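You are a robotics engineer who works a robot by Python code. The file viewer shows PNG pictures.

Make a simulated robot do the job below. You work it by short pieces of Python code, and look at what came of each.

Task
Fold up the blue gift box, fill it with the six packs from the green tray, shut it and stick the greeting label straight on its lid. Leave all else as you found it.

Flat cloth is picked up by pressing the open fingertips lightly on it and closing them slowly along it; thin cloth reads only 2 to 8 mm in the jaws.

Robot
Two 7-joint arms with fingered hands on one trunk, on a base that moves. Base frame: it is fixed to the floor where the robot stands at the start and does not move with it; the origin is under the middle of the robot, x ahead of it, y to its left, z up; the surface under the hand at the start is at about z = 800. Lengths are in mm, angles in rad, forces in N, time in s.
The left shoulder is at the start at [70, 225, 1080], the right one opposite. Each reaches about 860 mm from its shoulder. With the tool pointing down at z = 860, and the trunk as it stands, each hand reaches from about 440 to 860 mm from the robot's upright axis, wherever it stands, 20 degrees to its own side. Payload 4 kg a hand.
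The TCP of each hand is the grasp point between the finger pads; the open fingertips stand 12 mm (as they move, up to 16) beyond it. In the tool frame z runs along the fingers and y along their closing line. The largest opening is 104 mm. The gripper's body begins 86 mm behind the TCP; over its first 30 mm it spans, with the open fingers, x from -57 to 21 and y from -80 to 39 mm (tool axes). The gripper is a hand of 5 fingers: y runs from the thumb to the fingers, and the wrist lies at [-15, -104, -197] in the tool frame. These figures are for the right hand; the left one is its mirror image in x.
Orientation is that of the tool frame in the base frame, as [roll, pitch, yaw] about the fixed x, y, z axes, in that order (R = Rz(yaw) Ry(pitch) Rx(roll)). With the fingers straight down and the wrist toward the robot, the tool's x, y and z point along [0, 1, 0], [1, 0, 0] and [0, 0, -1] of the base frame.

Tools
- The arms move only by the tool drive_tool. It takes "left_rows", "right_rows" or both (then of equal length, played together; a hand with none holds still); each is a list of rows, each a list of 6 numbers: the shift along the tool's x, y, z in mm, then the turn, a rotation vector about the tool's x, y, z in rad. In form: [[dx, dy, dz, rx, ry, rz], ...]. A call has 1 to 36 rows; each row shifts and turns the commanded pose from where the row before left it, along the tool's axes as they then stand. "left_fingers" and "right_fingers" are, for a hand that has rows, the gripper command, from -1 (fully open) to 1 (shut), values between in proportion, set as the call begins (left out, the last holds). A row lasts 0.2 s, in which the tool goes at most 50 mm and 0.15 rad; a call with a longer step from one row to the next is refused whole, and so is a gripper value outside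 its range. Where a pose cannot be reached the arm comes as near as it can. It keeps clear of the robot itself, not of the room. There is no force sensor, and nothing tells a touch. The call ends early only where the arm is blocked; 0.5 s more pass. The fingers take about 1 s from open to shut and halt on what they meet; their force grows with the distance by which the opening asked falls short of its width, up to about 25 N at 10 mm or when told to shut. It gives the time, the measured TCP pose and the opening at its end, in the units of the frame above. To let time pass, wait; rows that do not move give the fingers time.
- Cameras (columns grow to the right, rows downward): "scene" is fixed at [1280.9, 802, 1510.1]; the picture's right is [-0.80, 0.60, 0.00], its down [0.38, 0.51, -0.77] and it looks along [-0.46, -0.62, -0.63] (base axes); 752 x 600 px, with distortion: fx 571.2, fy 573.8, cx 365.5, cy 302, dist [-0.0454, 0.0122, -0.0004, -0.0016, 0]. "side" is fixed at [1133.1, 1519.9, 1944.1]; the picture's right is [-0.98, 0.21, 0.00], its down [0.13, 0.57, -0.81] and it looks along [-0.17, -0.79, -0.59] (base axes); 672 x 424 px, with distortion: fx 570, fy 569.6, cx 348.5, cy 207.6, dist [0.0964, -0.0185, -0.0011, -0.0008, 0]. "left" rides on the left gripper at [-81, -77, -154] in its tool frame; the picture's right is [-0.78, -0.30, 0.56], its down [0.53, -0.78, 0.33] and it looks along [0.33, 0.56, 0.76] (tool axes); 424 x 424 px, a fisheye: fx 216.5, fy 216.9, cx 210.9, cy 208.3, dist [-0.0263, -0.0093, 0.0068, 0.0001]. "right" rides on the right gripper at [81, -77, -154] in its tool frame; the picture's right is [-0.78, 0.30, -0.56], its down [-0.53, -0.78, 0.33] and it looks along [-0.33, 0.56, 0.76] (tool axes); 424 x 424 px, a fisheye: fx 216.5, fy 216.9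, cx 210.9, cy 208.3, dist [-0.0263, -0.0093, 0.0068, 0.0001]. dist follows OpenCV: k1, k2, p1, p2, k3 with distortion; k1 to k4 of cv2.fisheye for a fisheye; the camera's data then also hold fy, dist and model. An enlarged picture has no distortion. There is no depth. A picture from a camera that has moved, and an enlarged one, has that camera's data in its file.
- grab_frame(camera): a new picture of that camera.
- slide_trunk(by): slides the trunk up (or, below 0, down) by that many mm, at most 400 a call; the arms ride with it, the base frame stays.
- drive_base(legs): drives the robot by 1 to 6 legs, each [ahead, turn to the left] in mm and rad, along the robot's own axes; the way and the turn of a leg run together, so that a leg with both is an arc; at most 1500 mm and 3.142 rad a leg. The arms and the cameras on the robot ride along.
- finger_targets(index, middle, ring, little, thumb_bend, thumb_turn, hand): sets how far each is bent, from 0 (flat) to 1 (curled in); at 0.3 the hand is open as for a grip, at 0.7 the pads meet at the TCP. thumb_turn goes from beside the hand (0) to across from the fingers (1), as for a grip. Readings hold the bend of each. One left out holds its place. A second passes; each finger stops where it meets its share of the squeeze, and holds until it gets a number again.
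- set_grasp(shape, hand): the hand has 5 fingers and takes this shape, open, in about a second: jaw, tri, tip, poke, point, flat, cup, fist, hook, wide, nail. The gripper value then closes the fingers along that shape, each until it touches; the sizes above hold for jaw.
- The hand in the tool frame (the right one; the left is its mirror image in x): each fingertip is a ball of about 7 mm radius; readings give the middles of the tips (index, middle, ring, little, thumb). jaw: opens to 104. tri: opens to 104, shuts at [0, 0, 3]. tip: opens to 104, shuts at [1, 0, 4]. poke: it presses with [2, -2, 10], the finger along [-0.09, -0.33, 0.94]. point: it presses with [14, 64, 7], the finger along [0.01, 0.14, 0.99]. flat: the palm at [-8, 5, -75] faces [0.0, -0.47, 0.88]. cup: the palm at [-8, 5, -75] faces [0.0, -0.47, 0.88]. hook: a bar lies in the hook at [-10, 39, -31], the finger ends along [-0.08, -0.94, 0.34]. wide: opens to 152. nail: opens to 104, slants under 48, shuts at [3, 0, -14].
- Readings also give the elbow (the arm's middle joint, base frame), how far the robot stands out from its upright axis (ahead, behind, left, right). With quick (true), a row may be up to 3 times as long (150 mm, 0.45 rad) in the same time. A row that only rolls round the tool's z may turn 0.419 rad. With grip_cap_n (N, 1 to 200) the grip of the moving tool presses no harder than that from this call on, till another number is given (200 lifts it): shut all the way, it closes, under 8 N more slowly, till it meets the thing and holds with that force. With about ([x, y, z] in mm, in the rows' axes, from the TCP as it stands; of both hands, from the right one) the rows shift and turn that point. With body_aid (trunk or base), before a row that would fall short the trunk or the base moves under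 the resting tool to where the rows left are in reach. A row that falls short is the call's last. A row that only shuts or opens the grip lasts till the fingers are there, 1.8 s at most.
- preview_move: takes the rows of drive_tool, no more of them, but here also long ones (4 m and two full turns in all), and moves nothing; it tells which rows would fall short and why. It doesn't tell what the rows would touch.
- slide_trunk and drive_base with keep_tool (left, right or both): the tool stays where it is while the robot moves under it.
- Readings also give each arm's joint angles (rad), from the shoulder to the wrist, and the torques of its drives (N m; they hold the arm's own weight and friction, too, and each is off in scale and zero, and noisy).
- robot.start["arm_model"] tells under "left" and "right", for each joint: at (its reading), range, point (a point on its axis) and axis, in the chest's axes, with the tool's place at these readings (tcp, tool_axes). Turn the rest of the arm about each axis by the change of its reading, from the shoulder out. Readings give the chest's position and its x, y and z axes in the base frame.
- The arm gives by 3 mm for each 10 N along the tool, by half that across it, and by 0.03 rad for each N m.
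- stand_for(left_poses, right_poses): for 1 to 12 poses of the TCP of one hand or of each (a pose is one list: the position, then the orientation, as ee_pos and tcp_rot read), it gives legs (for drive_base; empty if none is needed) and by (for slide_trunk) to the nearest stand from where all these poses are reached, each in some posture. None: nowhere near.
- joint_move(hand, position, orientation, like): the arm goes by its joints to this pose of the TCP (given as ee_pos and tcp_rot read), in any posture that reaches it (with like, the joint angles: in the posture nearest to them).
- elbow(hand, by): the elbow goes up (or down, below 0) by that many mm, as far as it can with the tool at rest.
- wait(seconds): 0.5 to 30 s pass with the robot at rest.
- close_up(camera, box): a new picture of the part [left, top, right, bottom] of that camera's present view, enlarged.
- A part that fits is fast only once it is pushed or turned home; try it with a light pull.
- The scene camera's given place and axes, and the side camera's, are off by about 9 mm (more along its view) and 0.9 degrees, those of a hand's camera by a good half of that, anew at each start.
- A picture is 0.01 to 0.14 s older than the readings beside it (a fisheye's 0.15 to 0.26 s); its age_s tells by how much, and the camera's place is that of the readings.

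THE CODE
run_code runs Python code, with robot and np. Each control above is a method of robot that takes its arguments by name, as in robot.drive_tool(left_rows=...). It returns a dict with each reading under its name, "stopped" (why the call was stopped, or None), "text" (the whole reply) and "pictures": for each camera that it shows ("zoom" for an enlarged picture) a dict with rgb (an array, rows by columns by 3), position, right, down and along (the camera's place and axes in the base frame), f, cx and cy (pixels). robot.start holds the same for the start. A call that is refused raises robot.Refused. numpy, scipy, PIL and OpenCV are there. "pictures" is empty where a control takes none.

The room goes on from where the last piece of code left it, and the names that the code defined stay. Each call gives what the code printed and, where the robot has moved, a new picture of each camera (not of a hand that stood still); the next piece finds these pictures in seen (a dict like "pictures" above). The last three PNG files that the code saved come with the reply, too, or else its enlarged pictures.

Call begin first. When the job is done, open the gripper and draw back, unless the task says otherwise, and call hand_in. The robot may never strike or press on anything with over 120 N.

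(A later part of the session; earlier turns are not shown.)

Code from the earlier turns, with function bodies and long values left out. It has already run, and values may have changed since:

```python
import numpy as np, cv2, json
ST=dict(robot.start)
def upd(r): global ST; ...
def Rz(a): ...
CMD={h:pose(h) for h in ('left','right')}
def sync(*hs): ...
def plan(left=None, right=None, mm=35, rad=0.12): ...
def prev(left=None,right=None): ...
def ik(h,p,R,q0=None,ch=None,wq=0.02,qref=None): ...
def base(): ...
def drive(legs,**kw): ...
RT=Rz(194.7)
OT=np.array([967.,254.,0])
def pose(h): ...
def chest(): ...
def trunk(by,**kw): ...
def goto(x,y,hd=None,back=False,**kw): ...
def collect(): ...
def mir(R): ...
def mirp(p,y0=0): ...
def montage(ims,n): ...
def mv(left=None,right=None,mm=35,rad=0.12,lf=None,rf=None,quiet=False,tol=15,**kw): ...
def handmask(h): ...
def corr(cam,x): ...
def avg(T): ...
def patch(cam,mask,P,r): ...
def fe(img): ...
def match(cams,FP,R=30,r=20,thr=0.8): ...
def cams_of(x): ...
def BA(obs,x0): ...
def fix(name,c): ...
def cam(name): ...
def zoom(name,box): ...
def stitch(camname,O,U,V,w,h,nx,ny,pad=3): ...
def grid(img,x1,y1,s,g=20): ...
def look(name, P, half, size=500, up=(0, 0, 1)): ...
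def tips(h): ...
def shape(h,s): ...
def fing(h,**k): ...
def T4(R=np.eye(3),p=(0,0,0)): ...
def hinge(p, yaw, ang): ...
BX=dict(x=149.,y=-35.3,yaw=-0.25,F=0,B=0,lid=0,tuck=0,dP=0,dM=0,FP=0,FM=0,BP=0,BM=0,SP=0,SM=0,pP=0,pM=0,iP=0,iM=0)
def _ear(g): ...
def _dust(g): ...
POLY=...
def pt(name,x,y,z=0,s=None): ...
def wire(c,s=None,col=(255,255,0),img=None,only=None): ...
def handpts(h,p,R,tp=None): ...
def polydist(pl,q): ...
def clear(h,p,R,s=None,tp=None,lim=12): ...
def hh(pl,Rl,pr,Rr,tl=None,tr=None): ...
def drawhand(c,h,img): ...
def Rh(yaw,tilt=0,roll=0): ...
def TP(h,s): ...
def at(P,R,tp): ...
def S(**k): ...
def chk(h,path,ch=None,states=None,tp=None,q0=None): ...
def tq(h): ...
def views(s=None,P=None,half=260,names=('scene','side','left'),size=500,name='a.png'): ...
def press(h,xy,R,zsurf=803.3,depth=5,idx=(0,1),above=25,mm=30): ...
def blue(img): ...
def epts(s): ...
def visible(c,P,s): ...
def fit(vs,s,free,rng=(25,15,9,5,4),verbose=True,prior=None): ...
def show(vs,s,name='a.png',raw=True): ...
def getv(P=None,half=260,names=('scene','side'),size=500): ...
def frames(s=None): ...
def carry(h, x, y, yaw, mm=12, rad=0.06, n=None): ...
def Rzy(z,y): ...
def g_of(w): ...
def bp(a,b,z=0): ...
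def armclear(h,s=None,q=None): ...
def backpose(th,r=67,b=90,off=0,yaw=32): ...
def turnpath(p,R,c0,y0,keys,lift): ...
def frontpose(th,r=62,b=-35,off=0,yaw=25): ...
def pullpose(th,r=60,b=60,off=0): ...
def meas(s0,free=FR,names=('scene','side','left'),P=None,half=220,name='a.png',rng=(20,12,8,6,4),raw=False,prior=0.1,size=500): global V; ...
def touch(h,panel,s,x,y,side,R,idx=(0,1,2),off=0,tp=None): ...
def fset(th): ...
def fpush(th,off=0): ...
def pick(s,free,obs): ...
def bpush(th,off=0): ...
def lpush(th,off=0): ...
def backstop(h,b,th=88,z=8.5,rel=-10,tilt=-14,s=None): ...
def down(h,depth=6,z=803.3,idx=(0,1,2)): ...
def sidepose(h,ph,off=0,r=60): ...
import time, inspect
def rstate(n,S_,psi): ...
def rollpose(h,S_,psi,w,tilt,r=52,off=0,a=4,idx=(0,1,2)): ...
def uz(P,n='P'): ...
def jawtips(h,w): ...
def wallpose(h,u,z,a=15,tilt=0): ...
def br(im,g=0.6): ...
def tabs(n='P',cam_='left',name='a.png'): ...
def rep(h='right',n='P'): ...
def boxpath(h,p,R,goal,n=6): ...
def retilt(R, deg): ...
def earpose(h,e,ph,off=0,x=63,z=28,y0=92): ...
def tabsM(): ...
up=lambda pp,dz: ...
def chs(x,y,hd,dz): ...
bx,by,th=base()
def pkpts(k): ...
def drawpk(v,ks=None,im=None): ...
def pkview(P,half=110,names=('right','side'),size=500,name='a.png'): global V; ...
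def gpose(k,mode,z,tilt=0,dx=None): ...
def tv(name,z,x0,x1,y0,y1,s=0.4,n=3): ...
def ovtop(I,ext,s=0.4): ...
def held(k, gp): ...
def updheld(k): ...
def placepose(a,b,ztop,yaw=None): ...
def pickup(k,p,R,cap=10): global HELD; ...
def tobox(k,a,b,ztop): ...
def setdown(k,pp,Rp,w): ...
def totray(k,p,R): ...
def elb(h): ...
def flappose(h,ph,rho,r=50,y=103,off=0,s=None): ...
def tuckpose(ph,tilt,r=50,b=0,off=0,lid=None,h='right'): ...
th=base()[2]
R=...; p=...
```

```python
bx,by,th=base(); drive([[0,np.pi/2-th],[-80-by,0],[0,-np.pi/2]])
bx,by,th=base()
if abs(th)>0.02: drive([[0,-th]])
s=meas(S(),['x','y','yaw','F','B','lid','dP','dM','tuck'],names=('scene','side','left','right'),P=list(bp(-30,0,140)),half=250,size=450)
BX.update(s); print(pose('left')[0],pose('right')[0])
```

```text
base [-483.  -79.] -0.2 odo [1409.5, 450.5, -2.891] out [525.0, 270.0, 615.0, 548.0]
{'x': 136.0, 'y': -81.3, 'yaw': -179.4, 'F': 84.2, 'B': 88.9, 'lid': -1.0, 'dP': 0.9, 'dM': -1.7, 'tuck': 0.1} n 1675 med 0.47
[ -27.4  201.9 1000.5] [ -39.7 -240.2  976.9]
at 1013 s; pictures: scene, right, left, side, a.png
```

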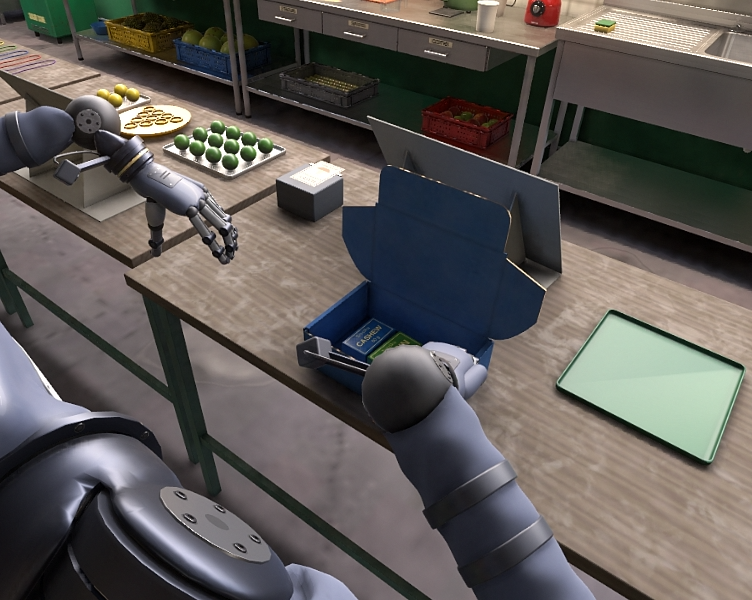

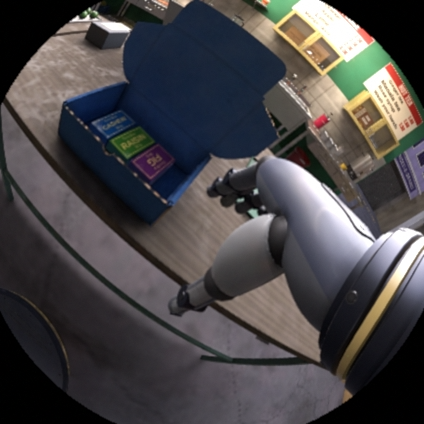

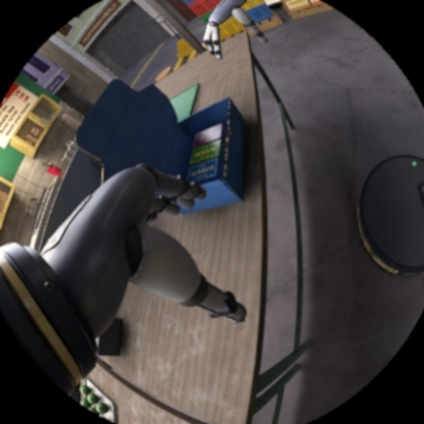

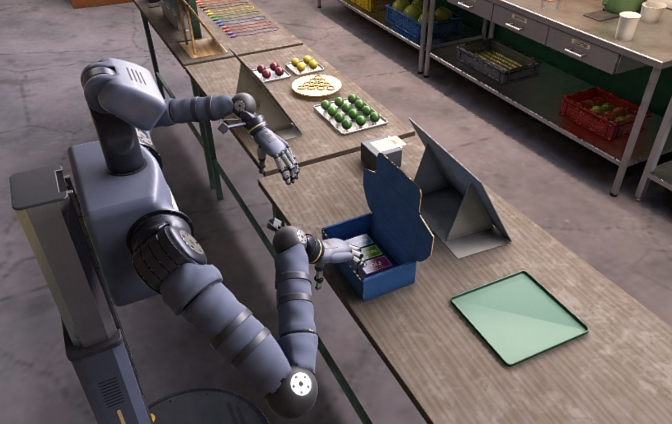

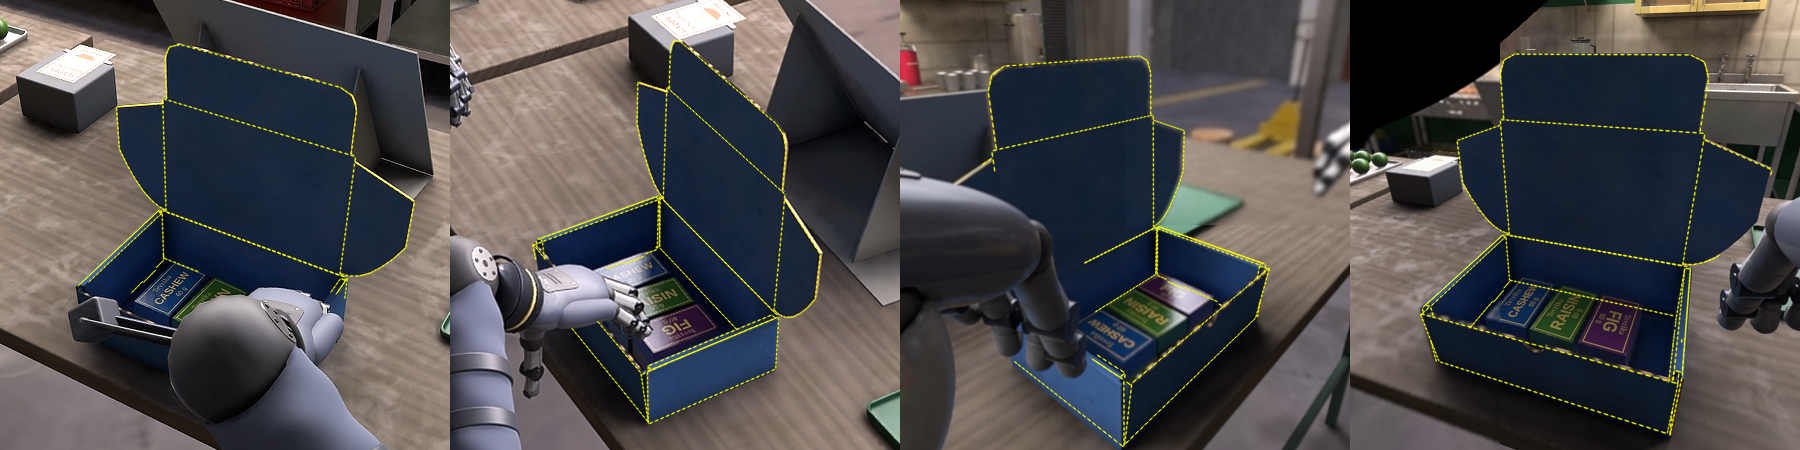

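```python
BX.update(dP=0,dM=0,tuck=0)
W={}
for h,g in (('left',-1),('right',1)):
    p,R=flappose(h,0,12,off=55); W[h]=[(p+[-100,-g*40,0],Rz(-g*15)@R),(p,R)]
pl=plan(W['left'],W['right'],mm=40)
for h in W: print(h,[c_ for c_ in (clear(h,*x,tp=jawtips(h,100),lim=20) for x in pl[h]) if c_])
mv(W['left'],W['right'],mm=30,lf=g_of(36),rf=g_of(36))
print(ST['left_joint angles'],ST['right_joint angles'],elb('left'),elb('right'))
s=meas(S(),['x','y','yaw','lid'],names=('scene','side','left','right'),P=list(bp(-70,0,160)),half=250,size=450)
```

```text
left []
right []
left at [208.6 144.8 981.6] err [ 0.   0.1 -2.8] [0.1 0.2 0.2] open 36.6
right at [ 210.3 -305.3  983.5] err [-2.8  0.5 -0.9] [ 0.3 -0.1 -0.2] open 35.4
[0.572, 0.597, -0.44, 1.122, 2.337, -0.63, -0.061] [1.07, 0.826, -1.532, 1.073, 0.586, 0.628, 2.304] [-244.4  325.   997. ] [-204.6 -536.4 1105.2]
{'x': 135.0, 'y': -81.9, 'yaw': -179.6, 'lid': -0.7} n 1966 med 0.68
at 1018 s; pictures: scene, right, left, side, a.png
```

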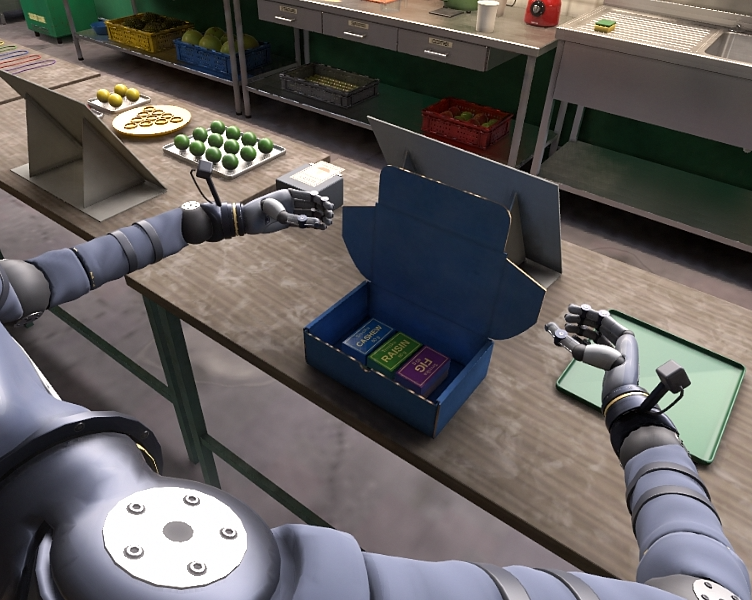

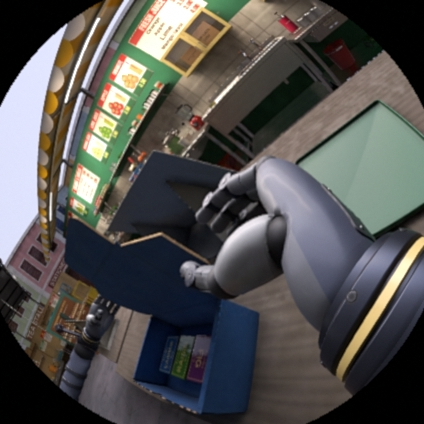

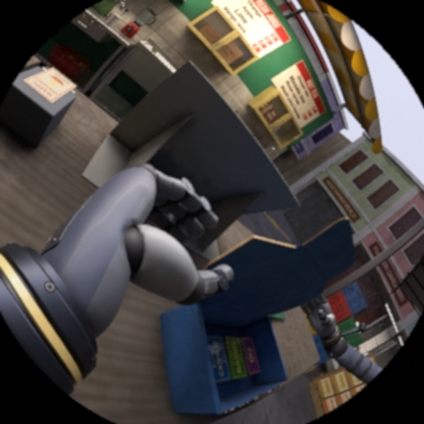

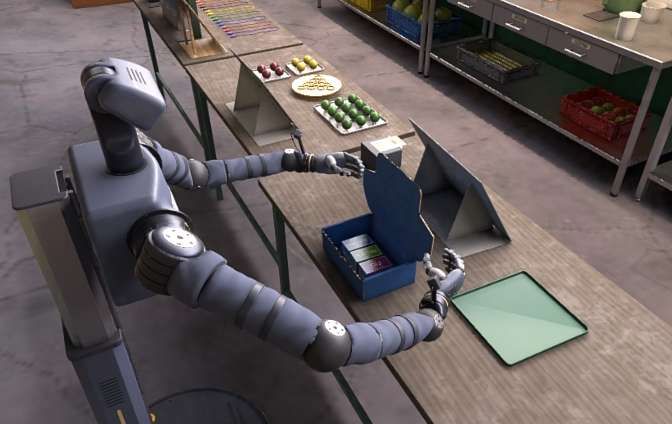

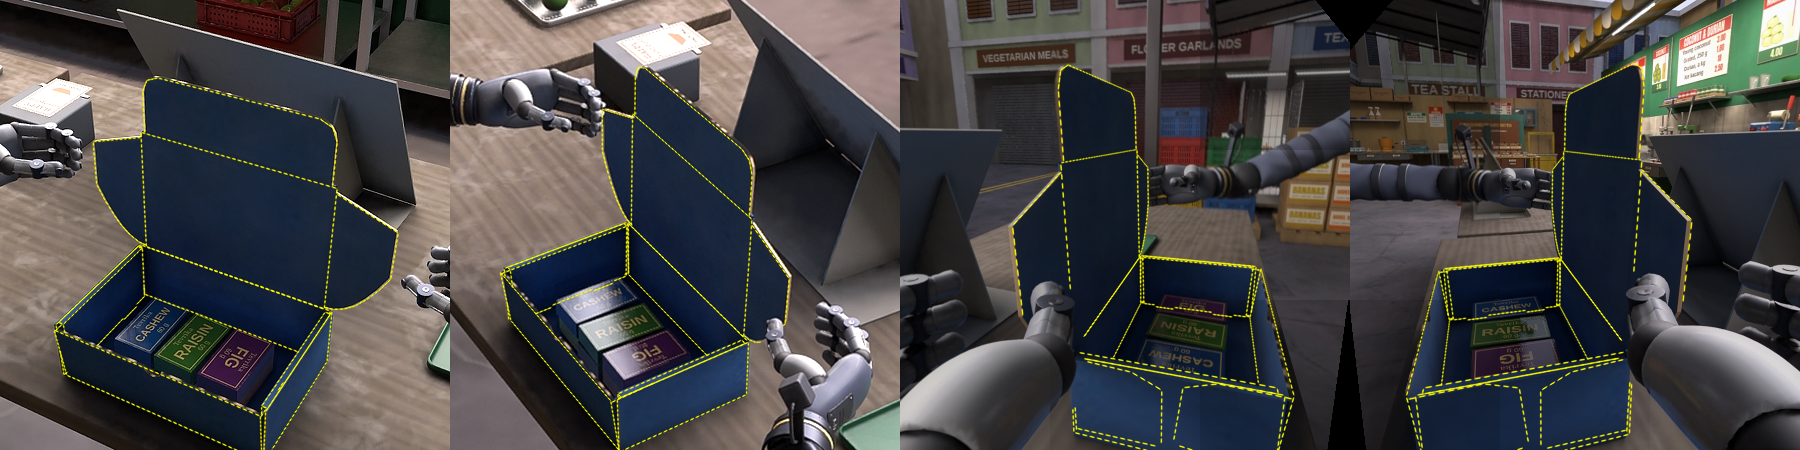

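```python
BX.update({k:s[k] for k in ('x','y','yaw','lid')})
FK=[(0,12),(12,20),(25,28),(40,36),(55,44),(70,52),(82,59),(92,64)]
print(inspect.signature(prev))
Wl=[flappose('left',a,b) for a,b in FK]; Wr=[flappose('right',a,b) for a,b in FK]
prev(left=Wl,right=Wr)
mv([Wl[0]],[Wr[0]],mm=12)
mv([Wl[0]]*5,[Wr[0]]*5,lf=1,rf=1,grip_cap_n=12)
s=meas(S(dP=4,dM=4),['x','y','yaw','lid','dP','dM'],names=('scene','side','left','right'),P=list(bp(-70,0,160)),half=250,size=450)
```

```text
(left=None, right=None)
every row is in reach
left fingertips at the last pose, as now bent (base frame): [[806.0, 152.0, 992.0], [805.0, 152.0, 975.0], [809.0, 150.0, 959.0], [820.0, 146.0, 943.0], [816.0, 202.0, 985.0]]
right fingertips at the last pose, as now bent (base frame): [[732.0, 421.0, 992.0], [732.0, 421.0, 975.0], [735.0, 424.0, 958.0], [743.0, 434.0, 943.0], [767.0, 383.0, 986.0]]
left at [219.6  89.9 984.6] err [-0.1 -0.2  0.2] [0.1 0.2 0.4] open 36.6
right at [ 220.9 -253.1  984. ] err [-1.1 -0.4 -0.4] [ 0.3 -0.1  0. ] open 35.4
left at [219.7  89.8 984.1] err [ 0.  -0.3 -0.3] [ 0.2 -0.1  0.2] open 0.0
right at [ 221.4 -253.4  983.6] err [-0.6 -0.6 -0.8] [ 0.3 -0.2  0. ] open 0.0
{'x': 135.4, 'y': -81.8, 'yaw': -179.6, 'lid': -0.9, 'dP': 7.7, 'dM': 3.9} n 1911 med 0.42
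at 1023 s; pictures: scene, right, left, side, a.png
```

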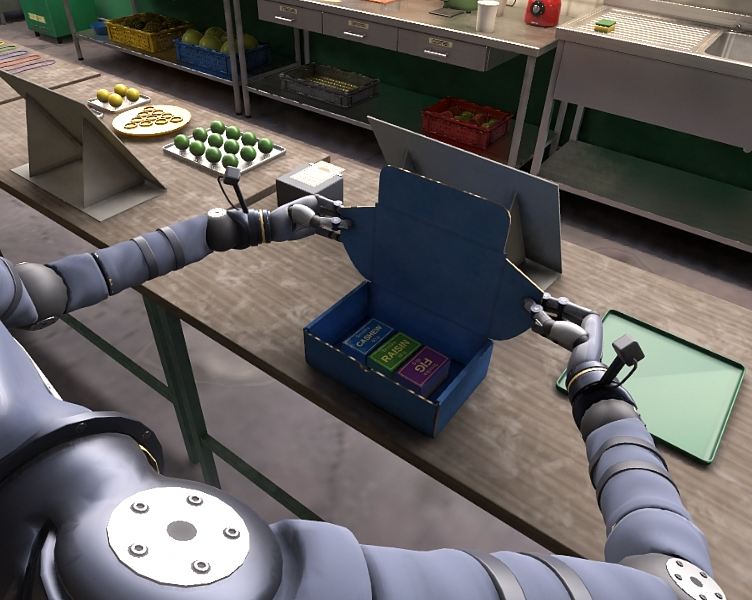

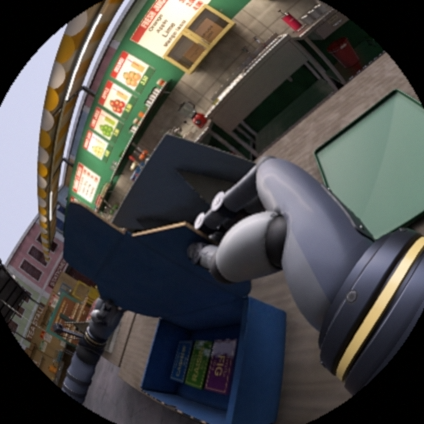

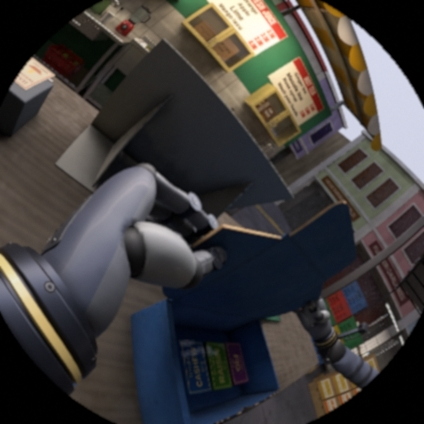

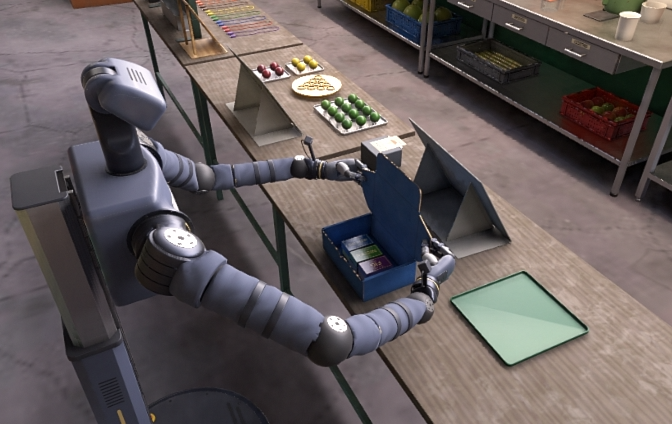

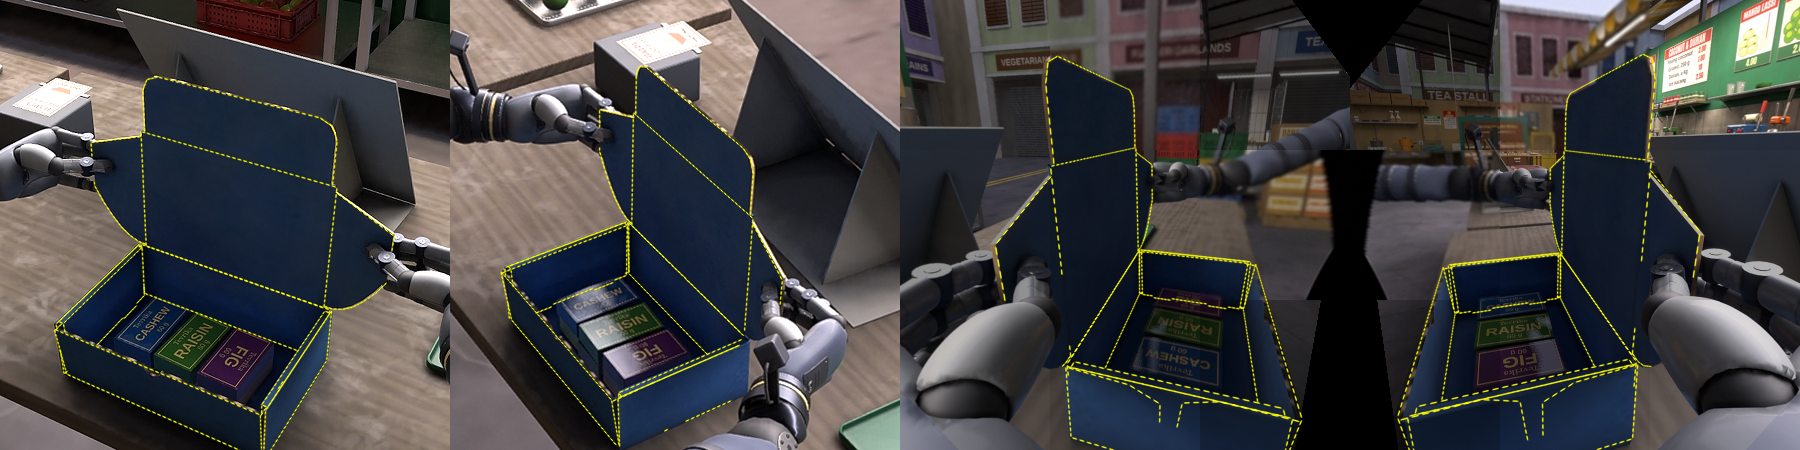

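```python
mv(Wl[1:5],Wr[1:5],mm=5,rad=0.05)
s=meas(S(dP=55,dM=55),['x','y','yaw','lid','dP','dM'],names=('scene','side','left','right'),P=list(bp(-70,0,160)),half=230,size=450)
print(ST['left_joint angles'],ST['right_joint angles'])
```

```text
left at [176.1  72.8 985.5] err [-1.5  4.9 -0.2] [0.2 0.  0.2] open 0.0
right at [ 177.8 -235.5  984.9] err [-1.9 -4.4 -0.8] [-0.2  0.3 -0.1] open 0.0
{'x': 124.7, 'y': -78.3, 'yaw': -180.2, 'lid': -2.4, 'dP': 45.8, 'dM': 54.7} n 1417 med 0.55
[0.471, 0.658, -0.831, 1.716, 2.363, 0.588, -0.017] [0.178, 0.082, -0.072, 1.702, 0.347, -0.318, 1.33]
at 1026 s; pictures: scene, right, left, side, a.png
```

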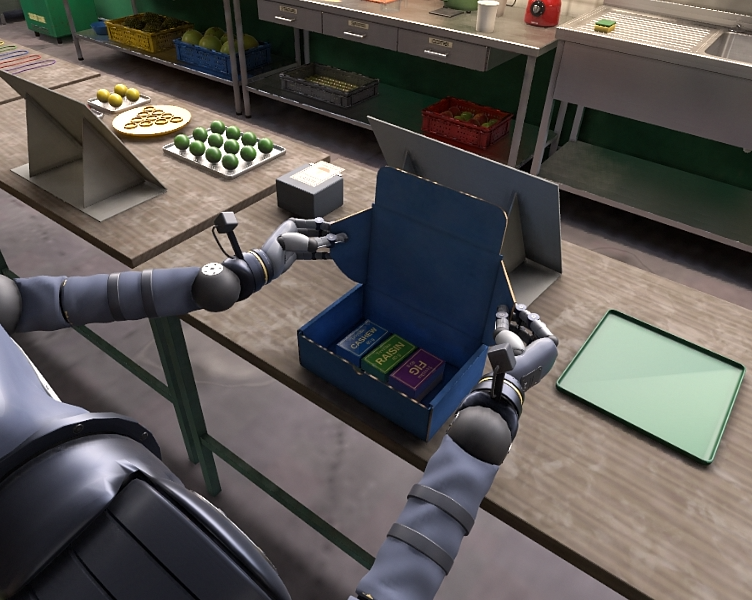

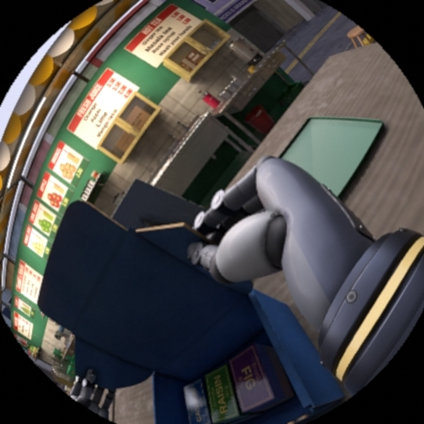

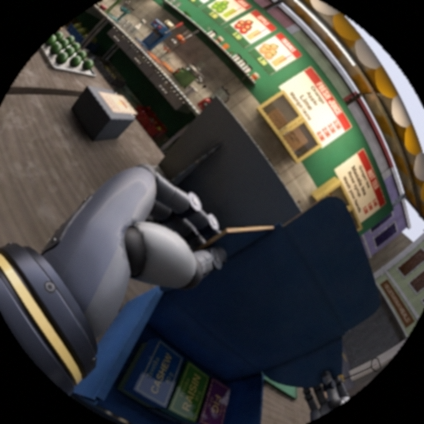

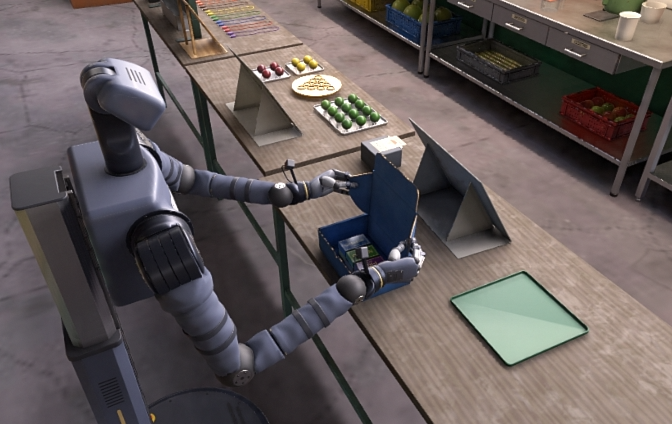

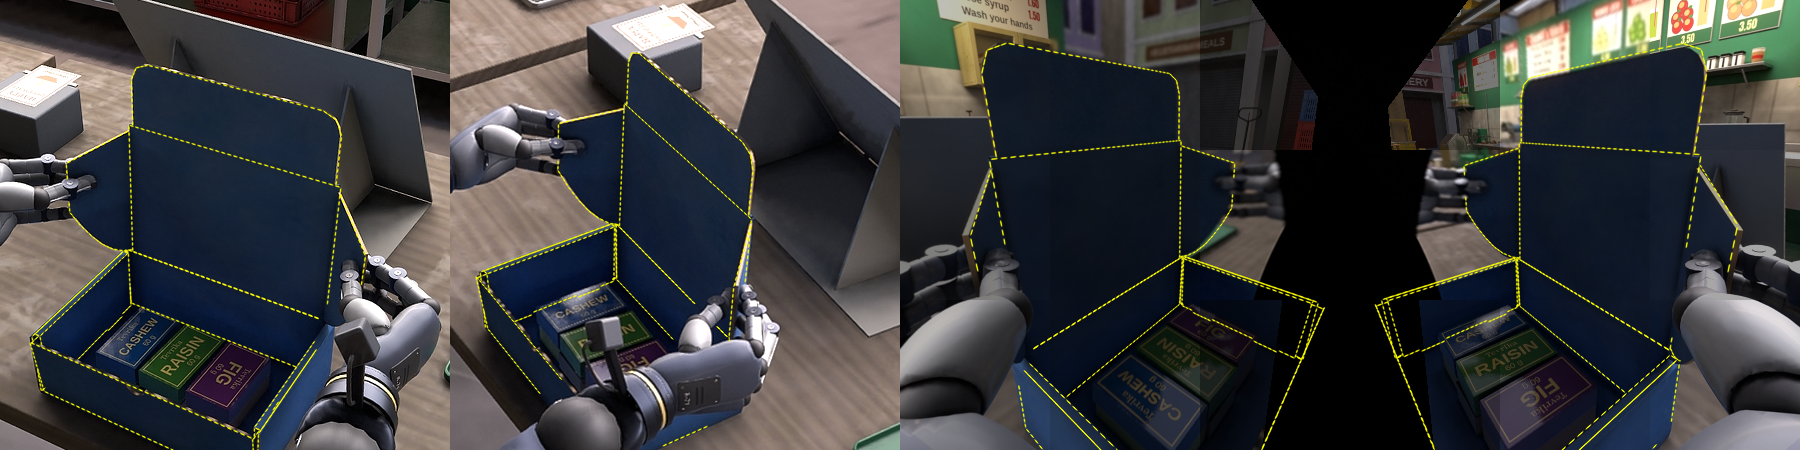

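```python
BX.update({k:s[k] for k in ('x','y','yaw','lid')})
RY={}
for h,n,g in (('left','dM',-1),('right','dP',1)):
    T=frames(s)[n]; p,R=pose(h); q_=(p+R@[0,0,2.5]-T[:3,3])@T[:3,:3]; print(h,q_); RY[h]=(q_[0],q_[1]*g)
BX['lid']=-1.5
FK=[(62,51),(74,57),(85,63),(95,68)]
Wl=[flappose('left',a,b,*RY['left']) for a,b in FK]; Wr=[flappose('right',a,b,*RY['right']) for a,b in FK]
print(Wl[0][0]-CMD['left'][0],Wr[0][0]-CMD['right'][0])
mv(Wl,Wr,mm=5,rad=0.05)
s=meas(S(dP=88,dM=92),['x','y','yaw','lid','dP','dM'],names=('scene','side','left','right'),P=list(bp(-60,0,160)),half=200,size=450)
print(ST['left_joint angles'],ST['right_joint angles'])
```

```text
left [  47.5 -101.9   -3.7]
right [ 49.7 101.5  -2.2]
[-8.7 -3.4 -0.5] [-13.5   8.8  -0.9]
left at [161.3  41.1 985.4] err [-1.8  3.7 -0.1] [ 0.3 -0.   0.9] open 0.4
right at [ 159.3 -199.1  986.1] err [-0.9 -5.1  1. ] [-0.3  0.3 -0.6] open 0.0
{'x': 125.8, 'y': -82.3, 'yaw': -179.4, 'lid': -1.1, 'dP': 94.9, 'dM': 91.1} n 1012 med 0.85
[0.422, 0.34, -0.845, 1.712, 2.189, 1.138, -0.187] [0.22, 0.099, -0.511, 1.721, -1.103, -0.857, 2.744]
at 1030 s; pictures: scene, right, left, side, a.png
```

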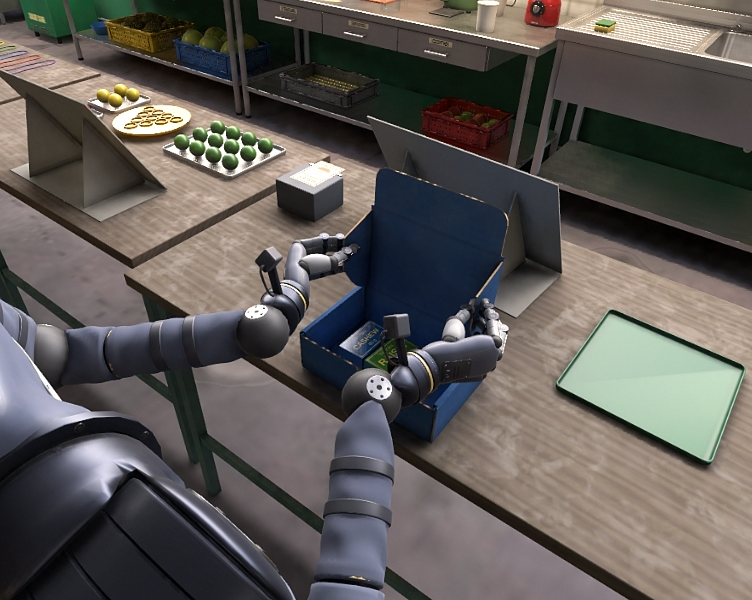

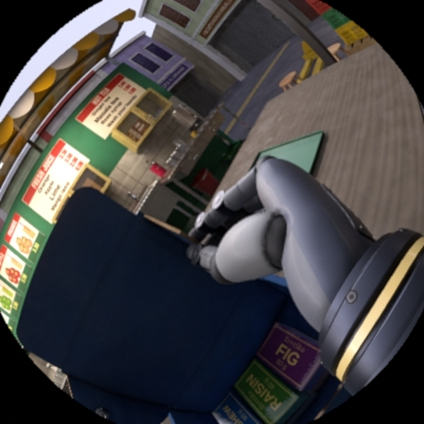

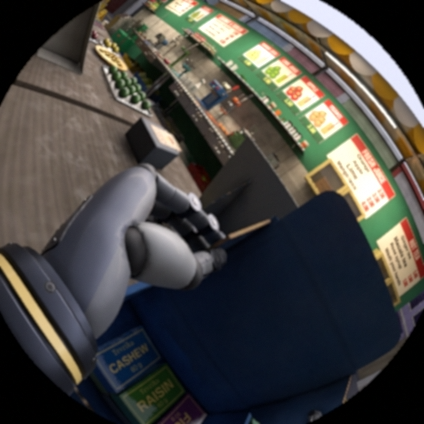

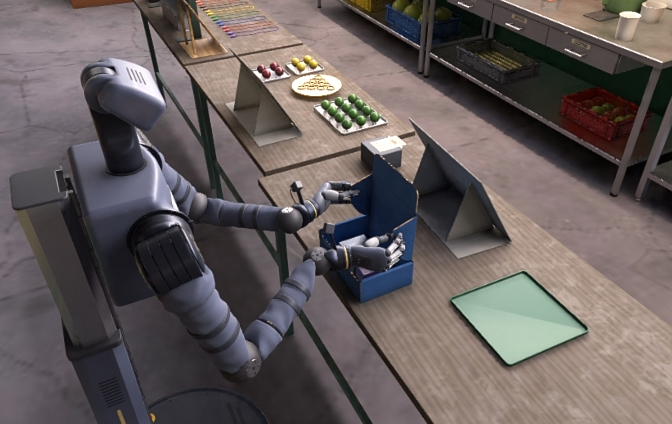

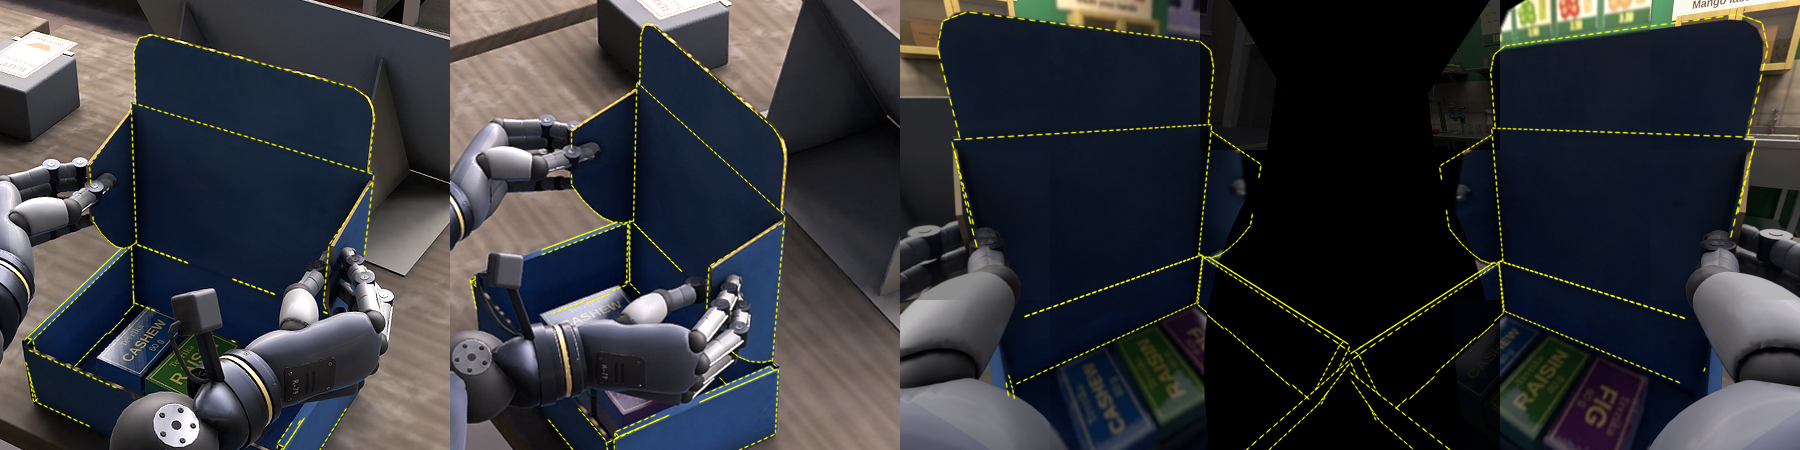

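```python
BX.update({k:s[k] for k in ('x','y','yaw','lid')})
FK=[(80,60),(66,53)]
mv([flappose('left',a,b,*RY['left']) for a,b in FK],[flappose('right',a,b,*RY['right']) for a,b in FK],mm=6,rad=0.06,quiet=True)
mv([(None,None)]*3,[(None,None)]*3,lf=g_of(40),rf=g_of(40),quiet=True)
mv([flappose('left',60,50,*RY['left'],off=60)],[flappose('right',60,50,*RY['right'],off=60)],mm=15,rad=0.06)
s=meas(S(dP=58,dM=58),['x','y','yaw','lid','dP','dM'],names=('scene','side','left','right'),P=list(bp(-60,0,160)),half=220,size=450)
print(ST['left_joint angles'],ST['right_joint angles'])
```

```text
left at [122.6 100.3 984.8] err [ 0.7 -0.3 -0.1] [ 0.2  0.  -0.1] open 37.9
right at [ 123.  -266.1  984.6] err [-0.8  0.2  0. ] [ 0.2  0.  -0.1] open 39.3
{'x': 126.7, 'y': -82.8, 'yaw': -178.7, 'lid': -0.5, 'dP': 59.9, 'dM': 56.8} n 1522 med 0.59
[0.298, 0.74, -0.773, 1.918, 2.316, 0.756, -0.024] [0.058, 0.426, -0.321, 1.906, -0.604, -0.433, 2.569]
at 1036 s; pictures: scene, right, left, side, a.png
```

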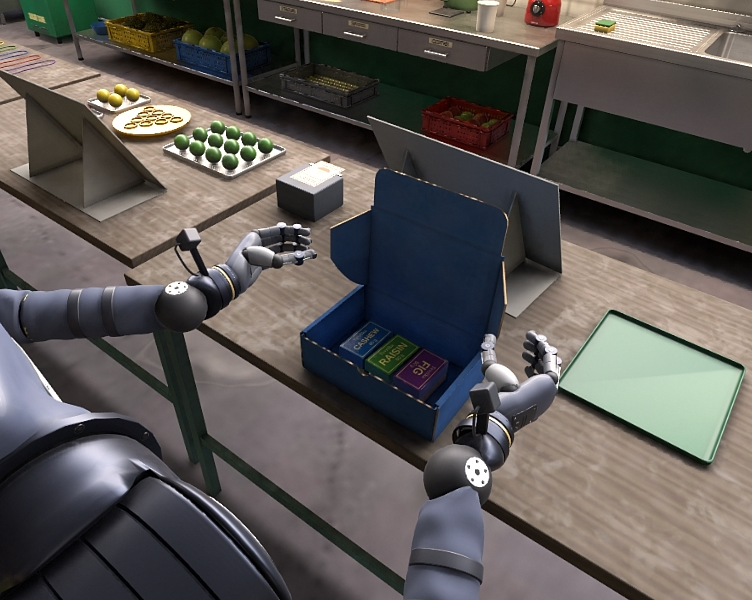

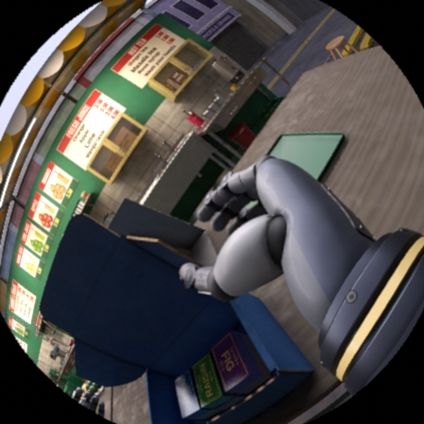

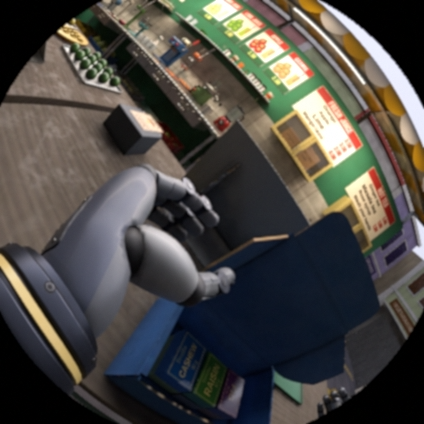

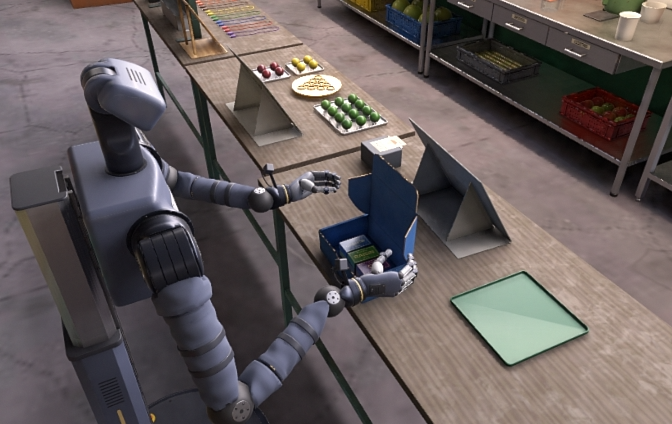

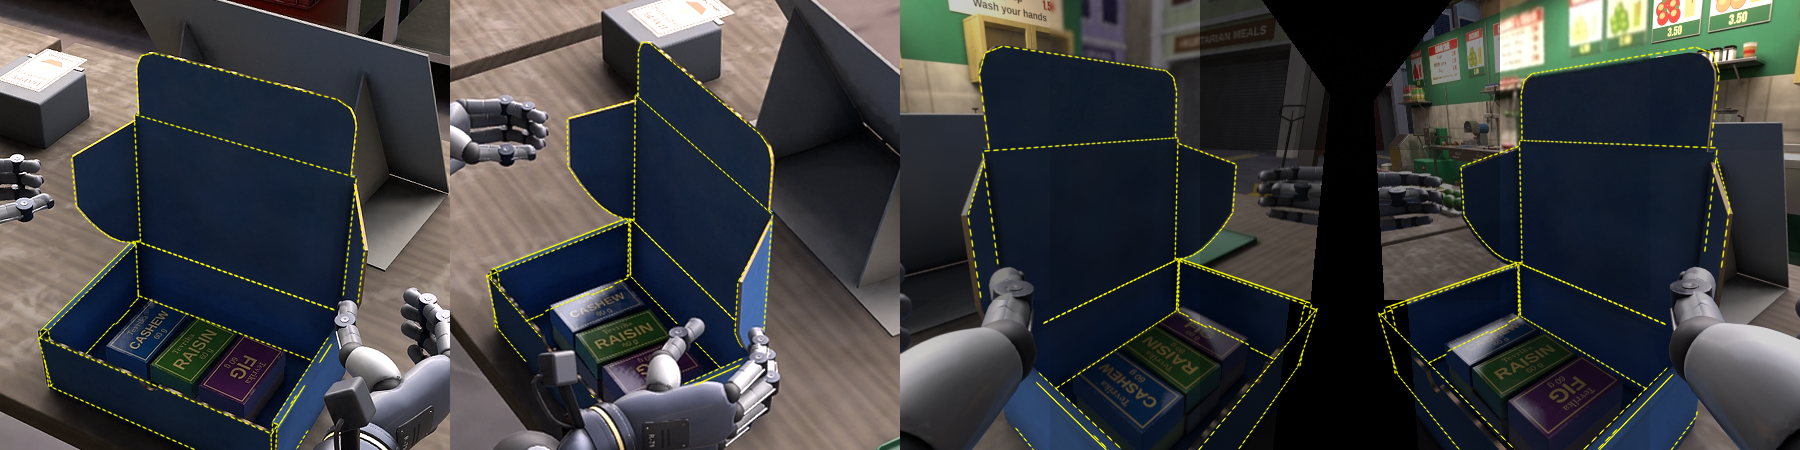

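```python
BX.update({k:s[k] for k in ('x','y','yaw','lid','dP','dM')})
Wl=[([70,190,1000],Rh(-55,25))]; Wr=[([70,-300,1060],Rh(35,35))]
pl=plan(Wl,Wr)
for h in pl: print(h,[c_ for c_ in (clear(h,*x,lim=20) for x in pl[h]) if c_])
mv(Wl,Wr,mm=30)
p,R=tuckpose(0,15,off=55,b=15)
Wr=[(p+[-70,-60,15],Rh(10,22)),(p,R)]
print([c_ for c_ in (clear('right',*x,lim=20) for x in plan(right=Wr)['right']) if c_])
mv(right=Wr,mm=30); print(ST['right_joint angles'])
TK=[(0,15),(12,26),(25,37),(40,48),(55,58),(70,68),(85,77),(100,86)]
prev(right=[tuckpose(a,b,b=15) for a,b in TK])
s=meas(S(),['x','y','yaw','lid','tuck'],names=('scene','side','left'),P=list(bp(-60,0,220)),half=220,size=450)
```

```text
left []
right []
left at [  68.8  190.1 1002.3] err [-1.2  0.1  2.3] [0.3 0.2 0. ] open 37.9
right at [  68.6 -300.8 1060.4] err [-1.4 -0.8  0.4] [ 0.1  0.2 -0.1] open 39.3
[]
right at [ 199.7  -97.  1145.7] err [-1.2 -0.9 -0.2] [ 0.1 -0.   0.2] open 39.3
[1.92, 0.298, -1.803, 1.452, 1.049, -1.133, 1.312]
every row is in reach
right fingertips at the last pose, as now bent (base frame): [[781.0, 300.0, 1060.0], [777.0, 316.0, 1060.0], [776.0, 333.0, 1060.0], [784.0, 352.0, 1064.0], [785.0, 307.0, 1005.0]]
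{'x': 126.4, 'y': -83.3, 'yaw': -178.7, 'lid': -0.7, 'tuck': 0.8} n 822 med 0.59
at 1042 s; pictures: scene, right, left, side, a.png
```

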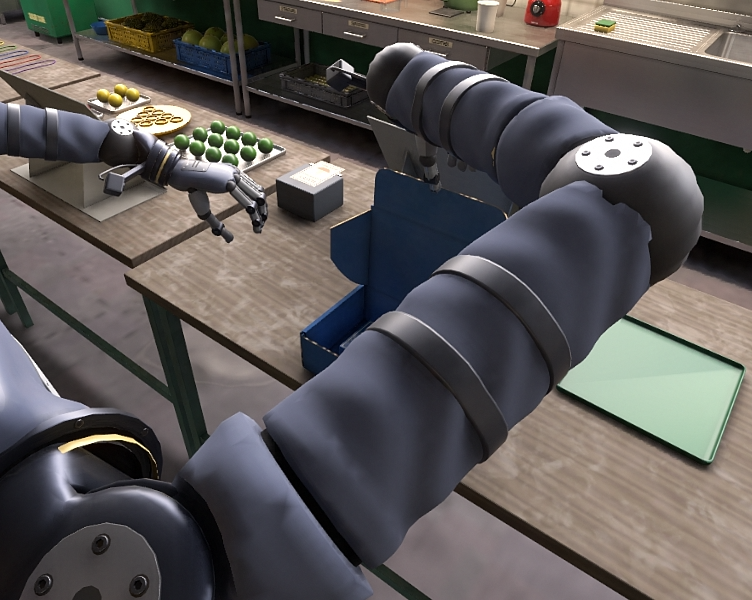

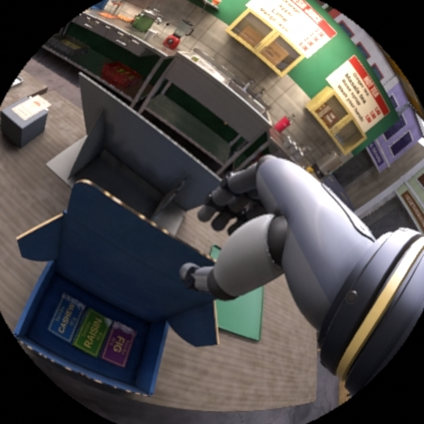

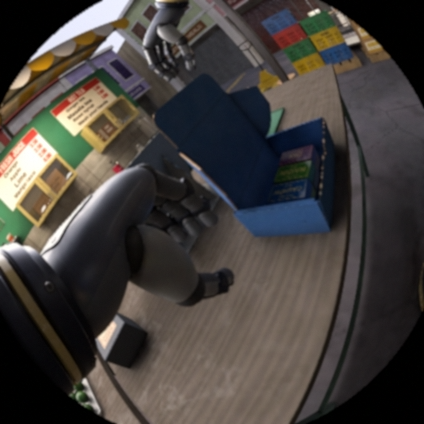

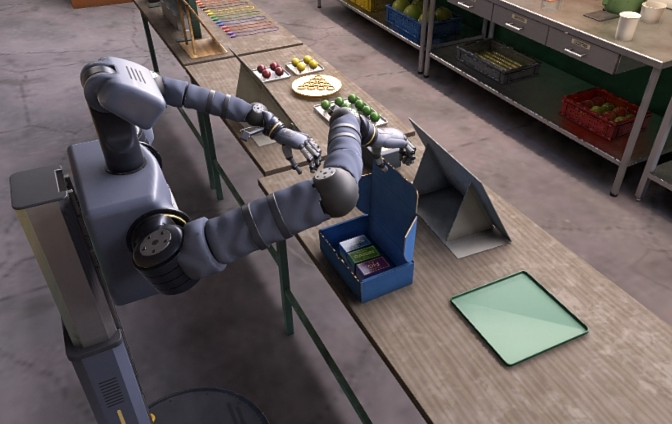

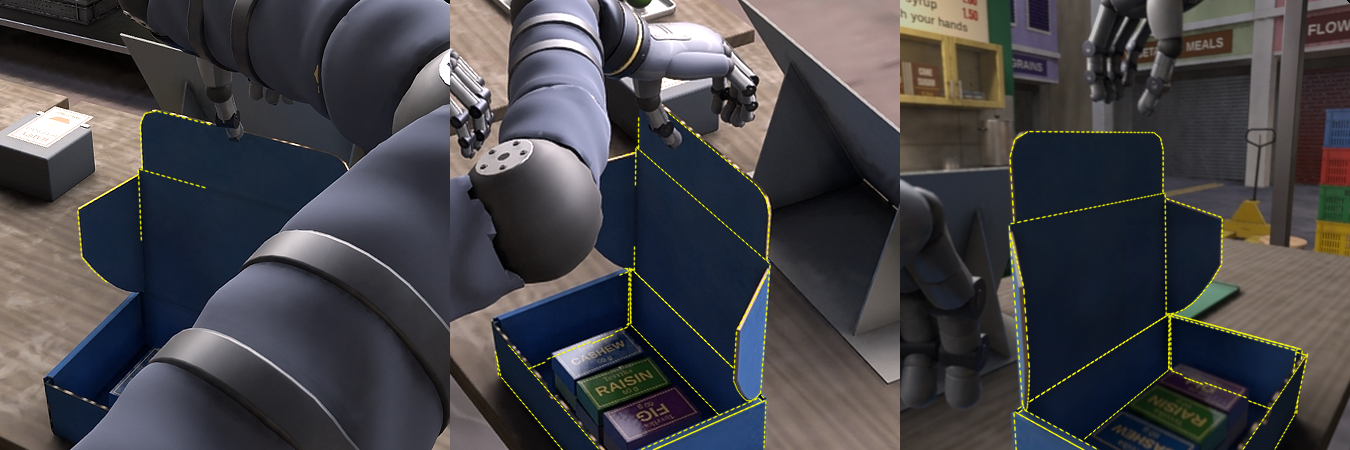

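```python
BX.update({k:s[k] for k in ('x','y','yaw','lid')})
Wr=[tuckpose(a,b,b=0,r=50-np.interp(a,[0,25],[0,2])) for a,b in TK]
mv(right=[tuckpose(0,15,b=0,off=40),Wr[0]],mm=12,quiet=True)
mv(right=[Wr[0]]*5,rf=1,grip_cap_n=18)
mv(right=Wr[1:5],mm=5,rad=0.05)
s=meas(S(tuck=52),['x','y','yaw','lid','tuck'],names=('scene','side','left'),P=list(bp(-60,0,180)),half=220,size=450)
T=frames(s)['tuck']; p,R=pose('right'); print((p+R@[0,0,2.5]-T[:3,3])@T[:3,:3])
```

```text
right at [ 216.1  -82.1 1091.6] err [ 0.9 -0.9 -1.2] [-0.1  0.3  0.2] open 0.3
right at [ 171.9  -83.2 1077.5] err [-1.9 -1.   7. ] [-0.3 -0.5  0.4] open 0.3
{'x': 127.8, 'y': -81.8, 'yaw': -181.3, 'lid': 3.4, 'tuck': 38.4} n 787 med 0.83
[47.  -0.3 -0.3]
at 1051 s; pictures: scene, right, side, a.png
```

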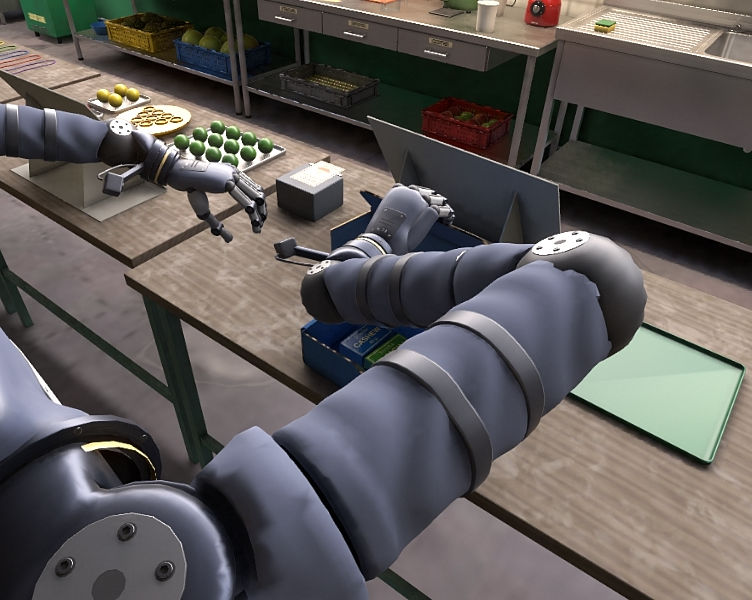

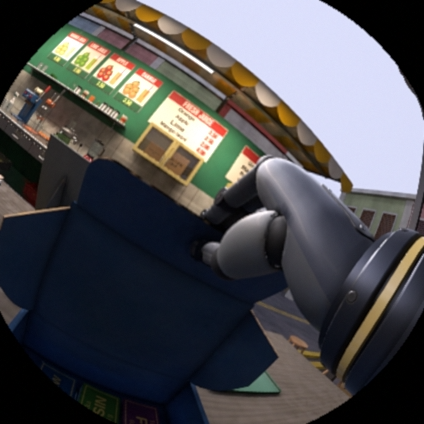

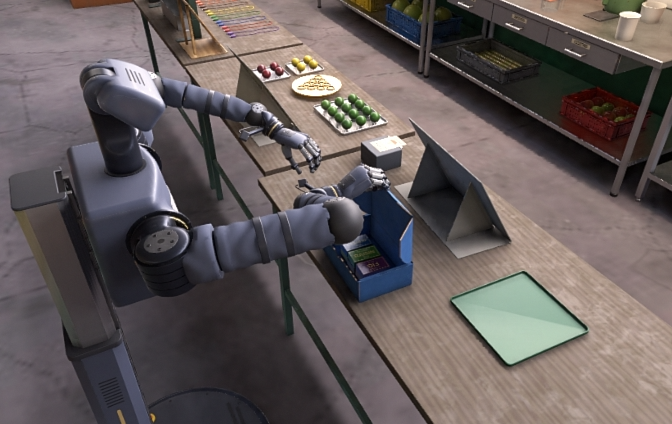

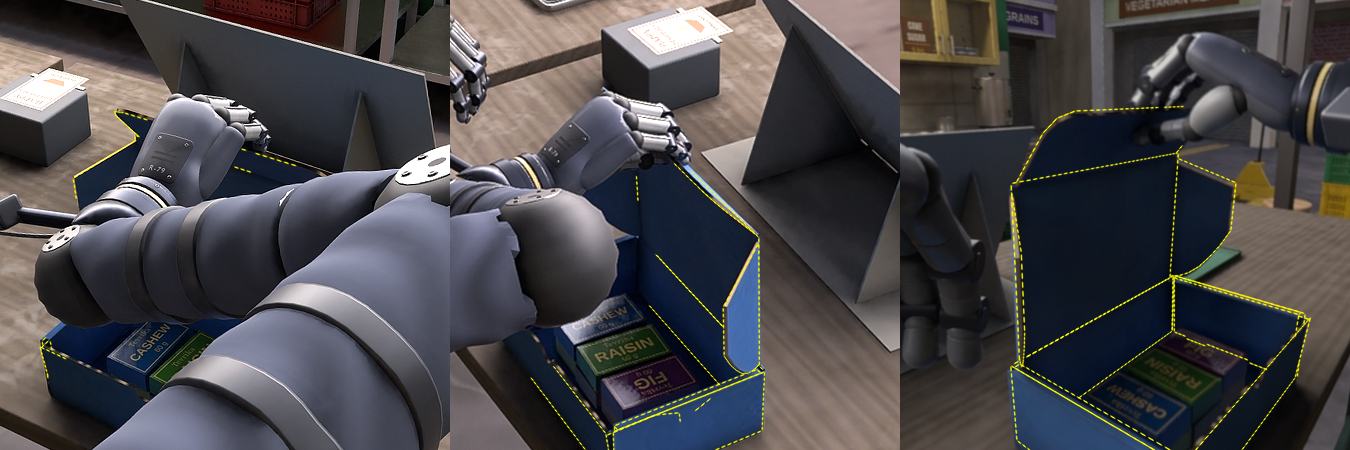

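```python
BX.update({k:s[k] for k in ('x','y','yaw')}); BX['lid']=1
mv(right=[tuckpose(a,b,b=0,r=47) for a,b in ((70,68),(85,77),(98,86))],mm=5,rad=0.05)
s=meas(S(tuck=88),['x','y','yaw','lid','tuck'],names=('scene','side','left'),P=list(bp(-60,0,160)),half=220,size=450)
T=frames(s)['tuck']; p,R=pose('right'); print((p+R@[0,0,2.5]-T[:3,3])@T[:3,:3],ST['right_joint angles'])
```

```text
right at [ 160.6  -82.  1039.7] err [-1.5  0.5  5.5] [-0.1 -0.4  0.1] open 0.3
{'x': 127.9, 'y': -81.1, 'yaw': -181.3, 'lid': -0.2, 'tuck': 92.3} n 984 med 0.66
[51.5 -0.1 -0. ] [1.248, 0.199, -2.021, 1.452, -0.871, -1.742, 2.087]
at 1054 s; pictures: scene, right, side, a.png
```

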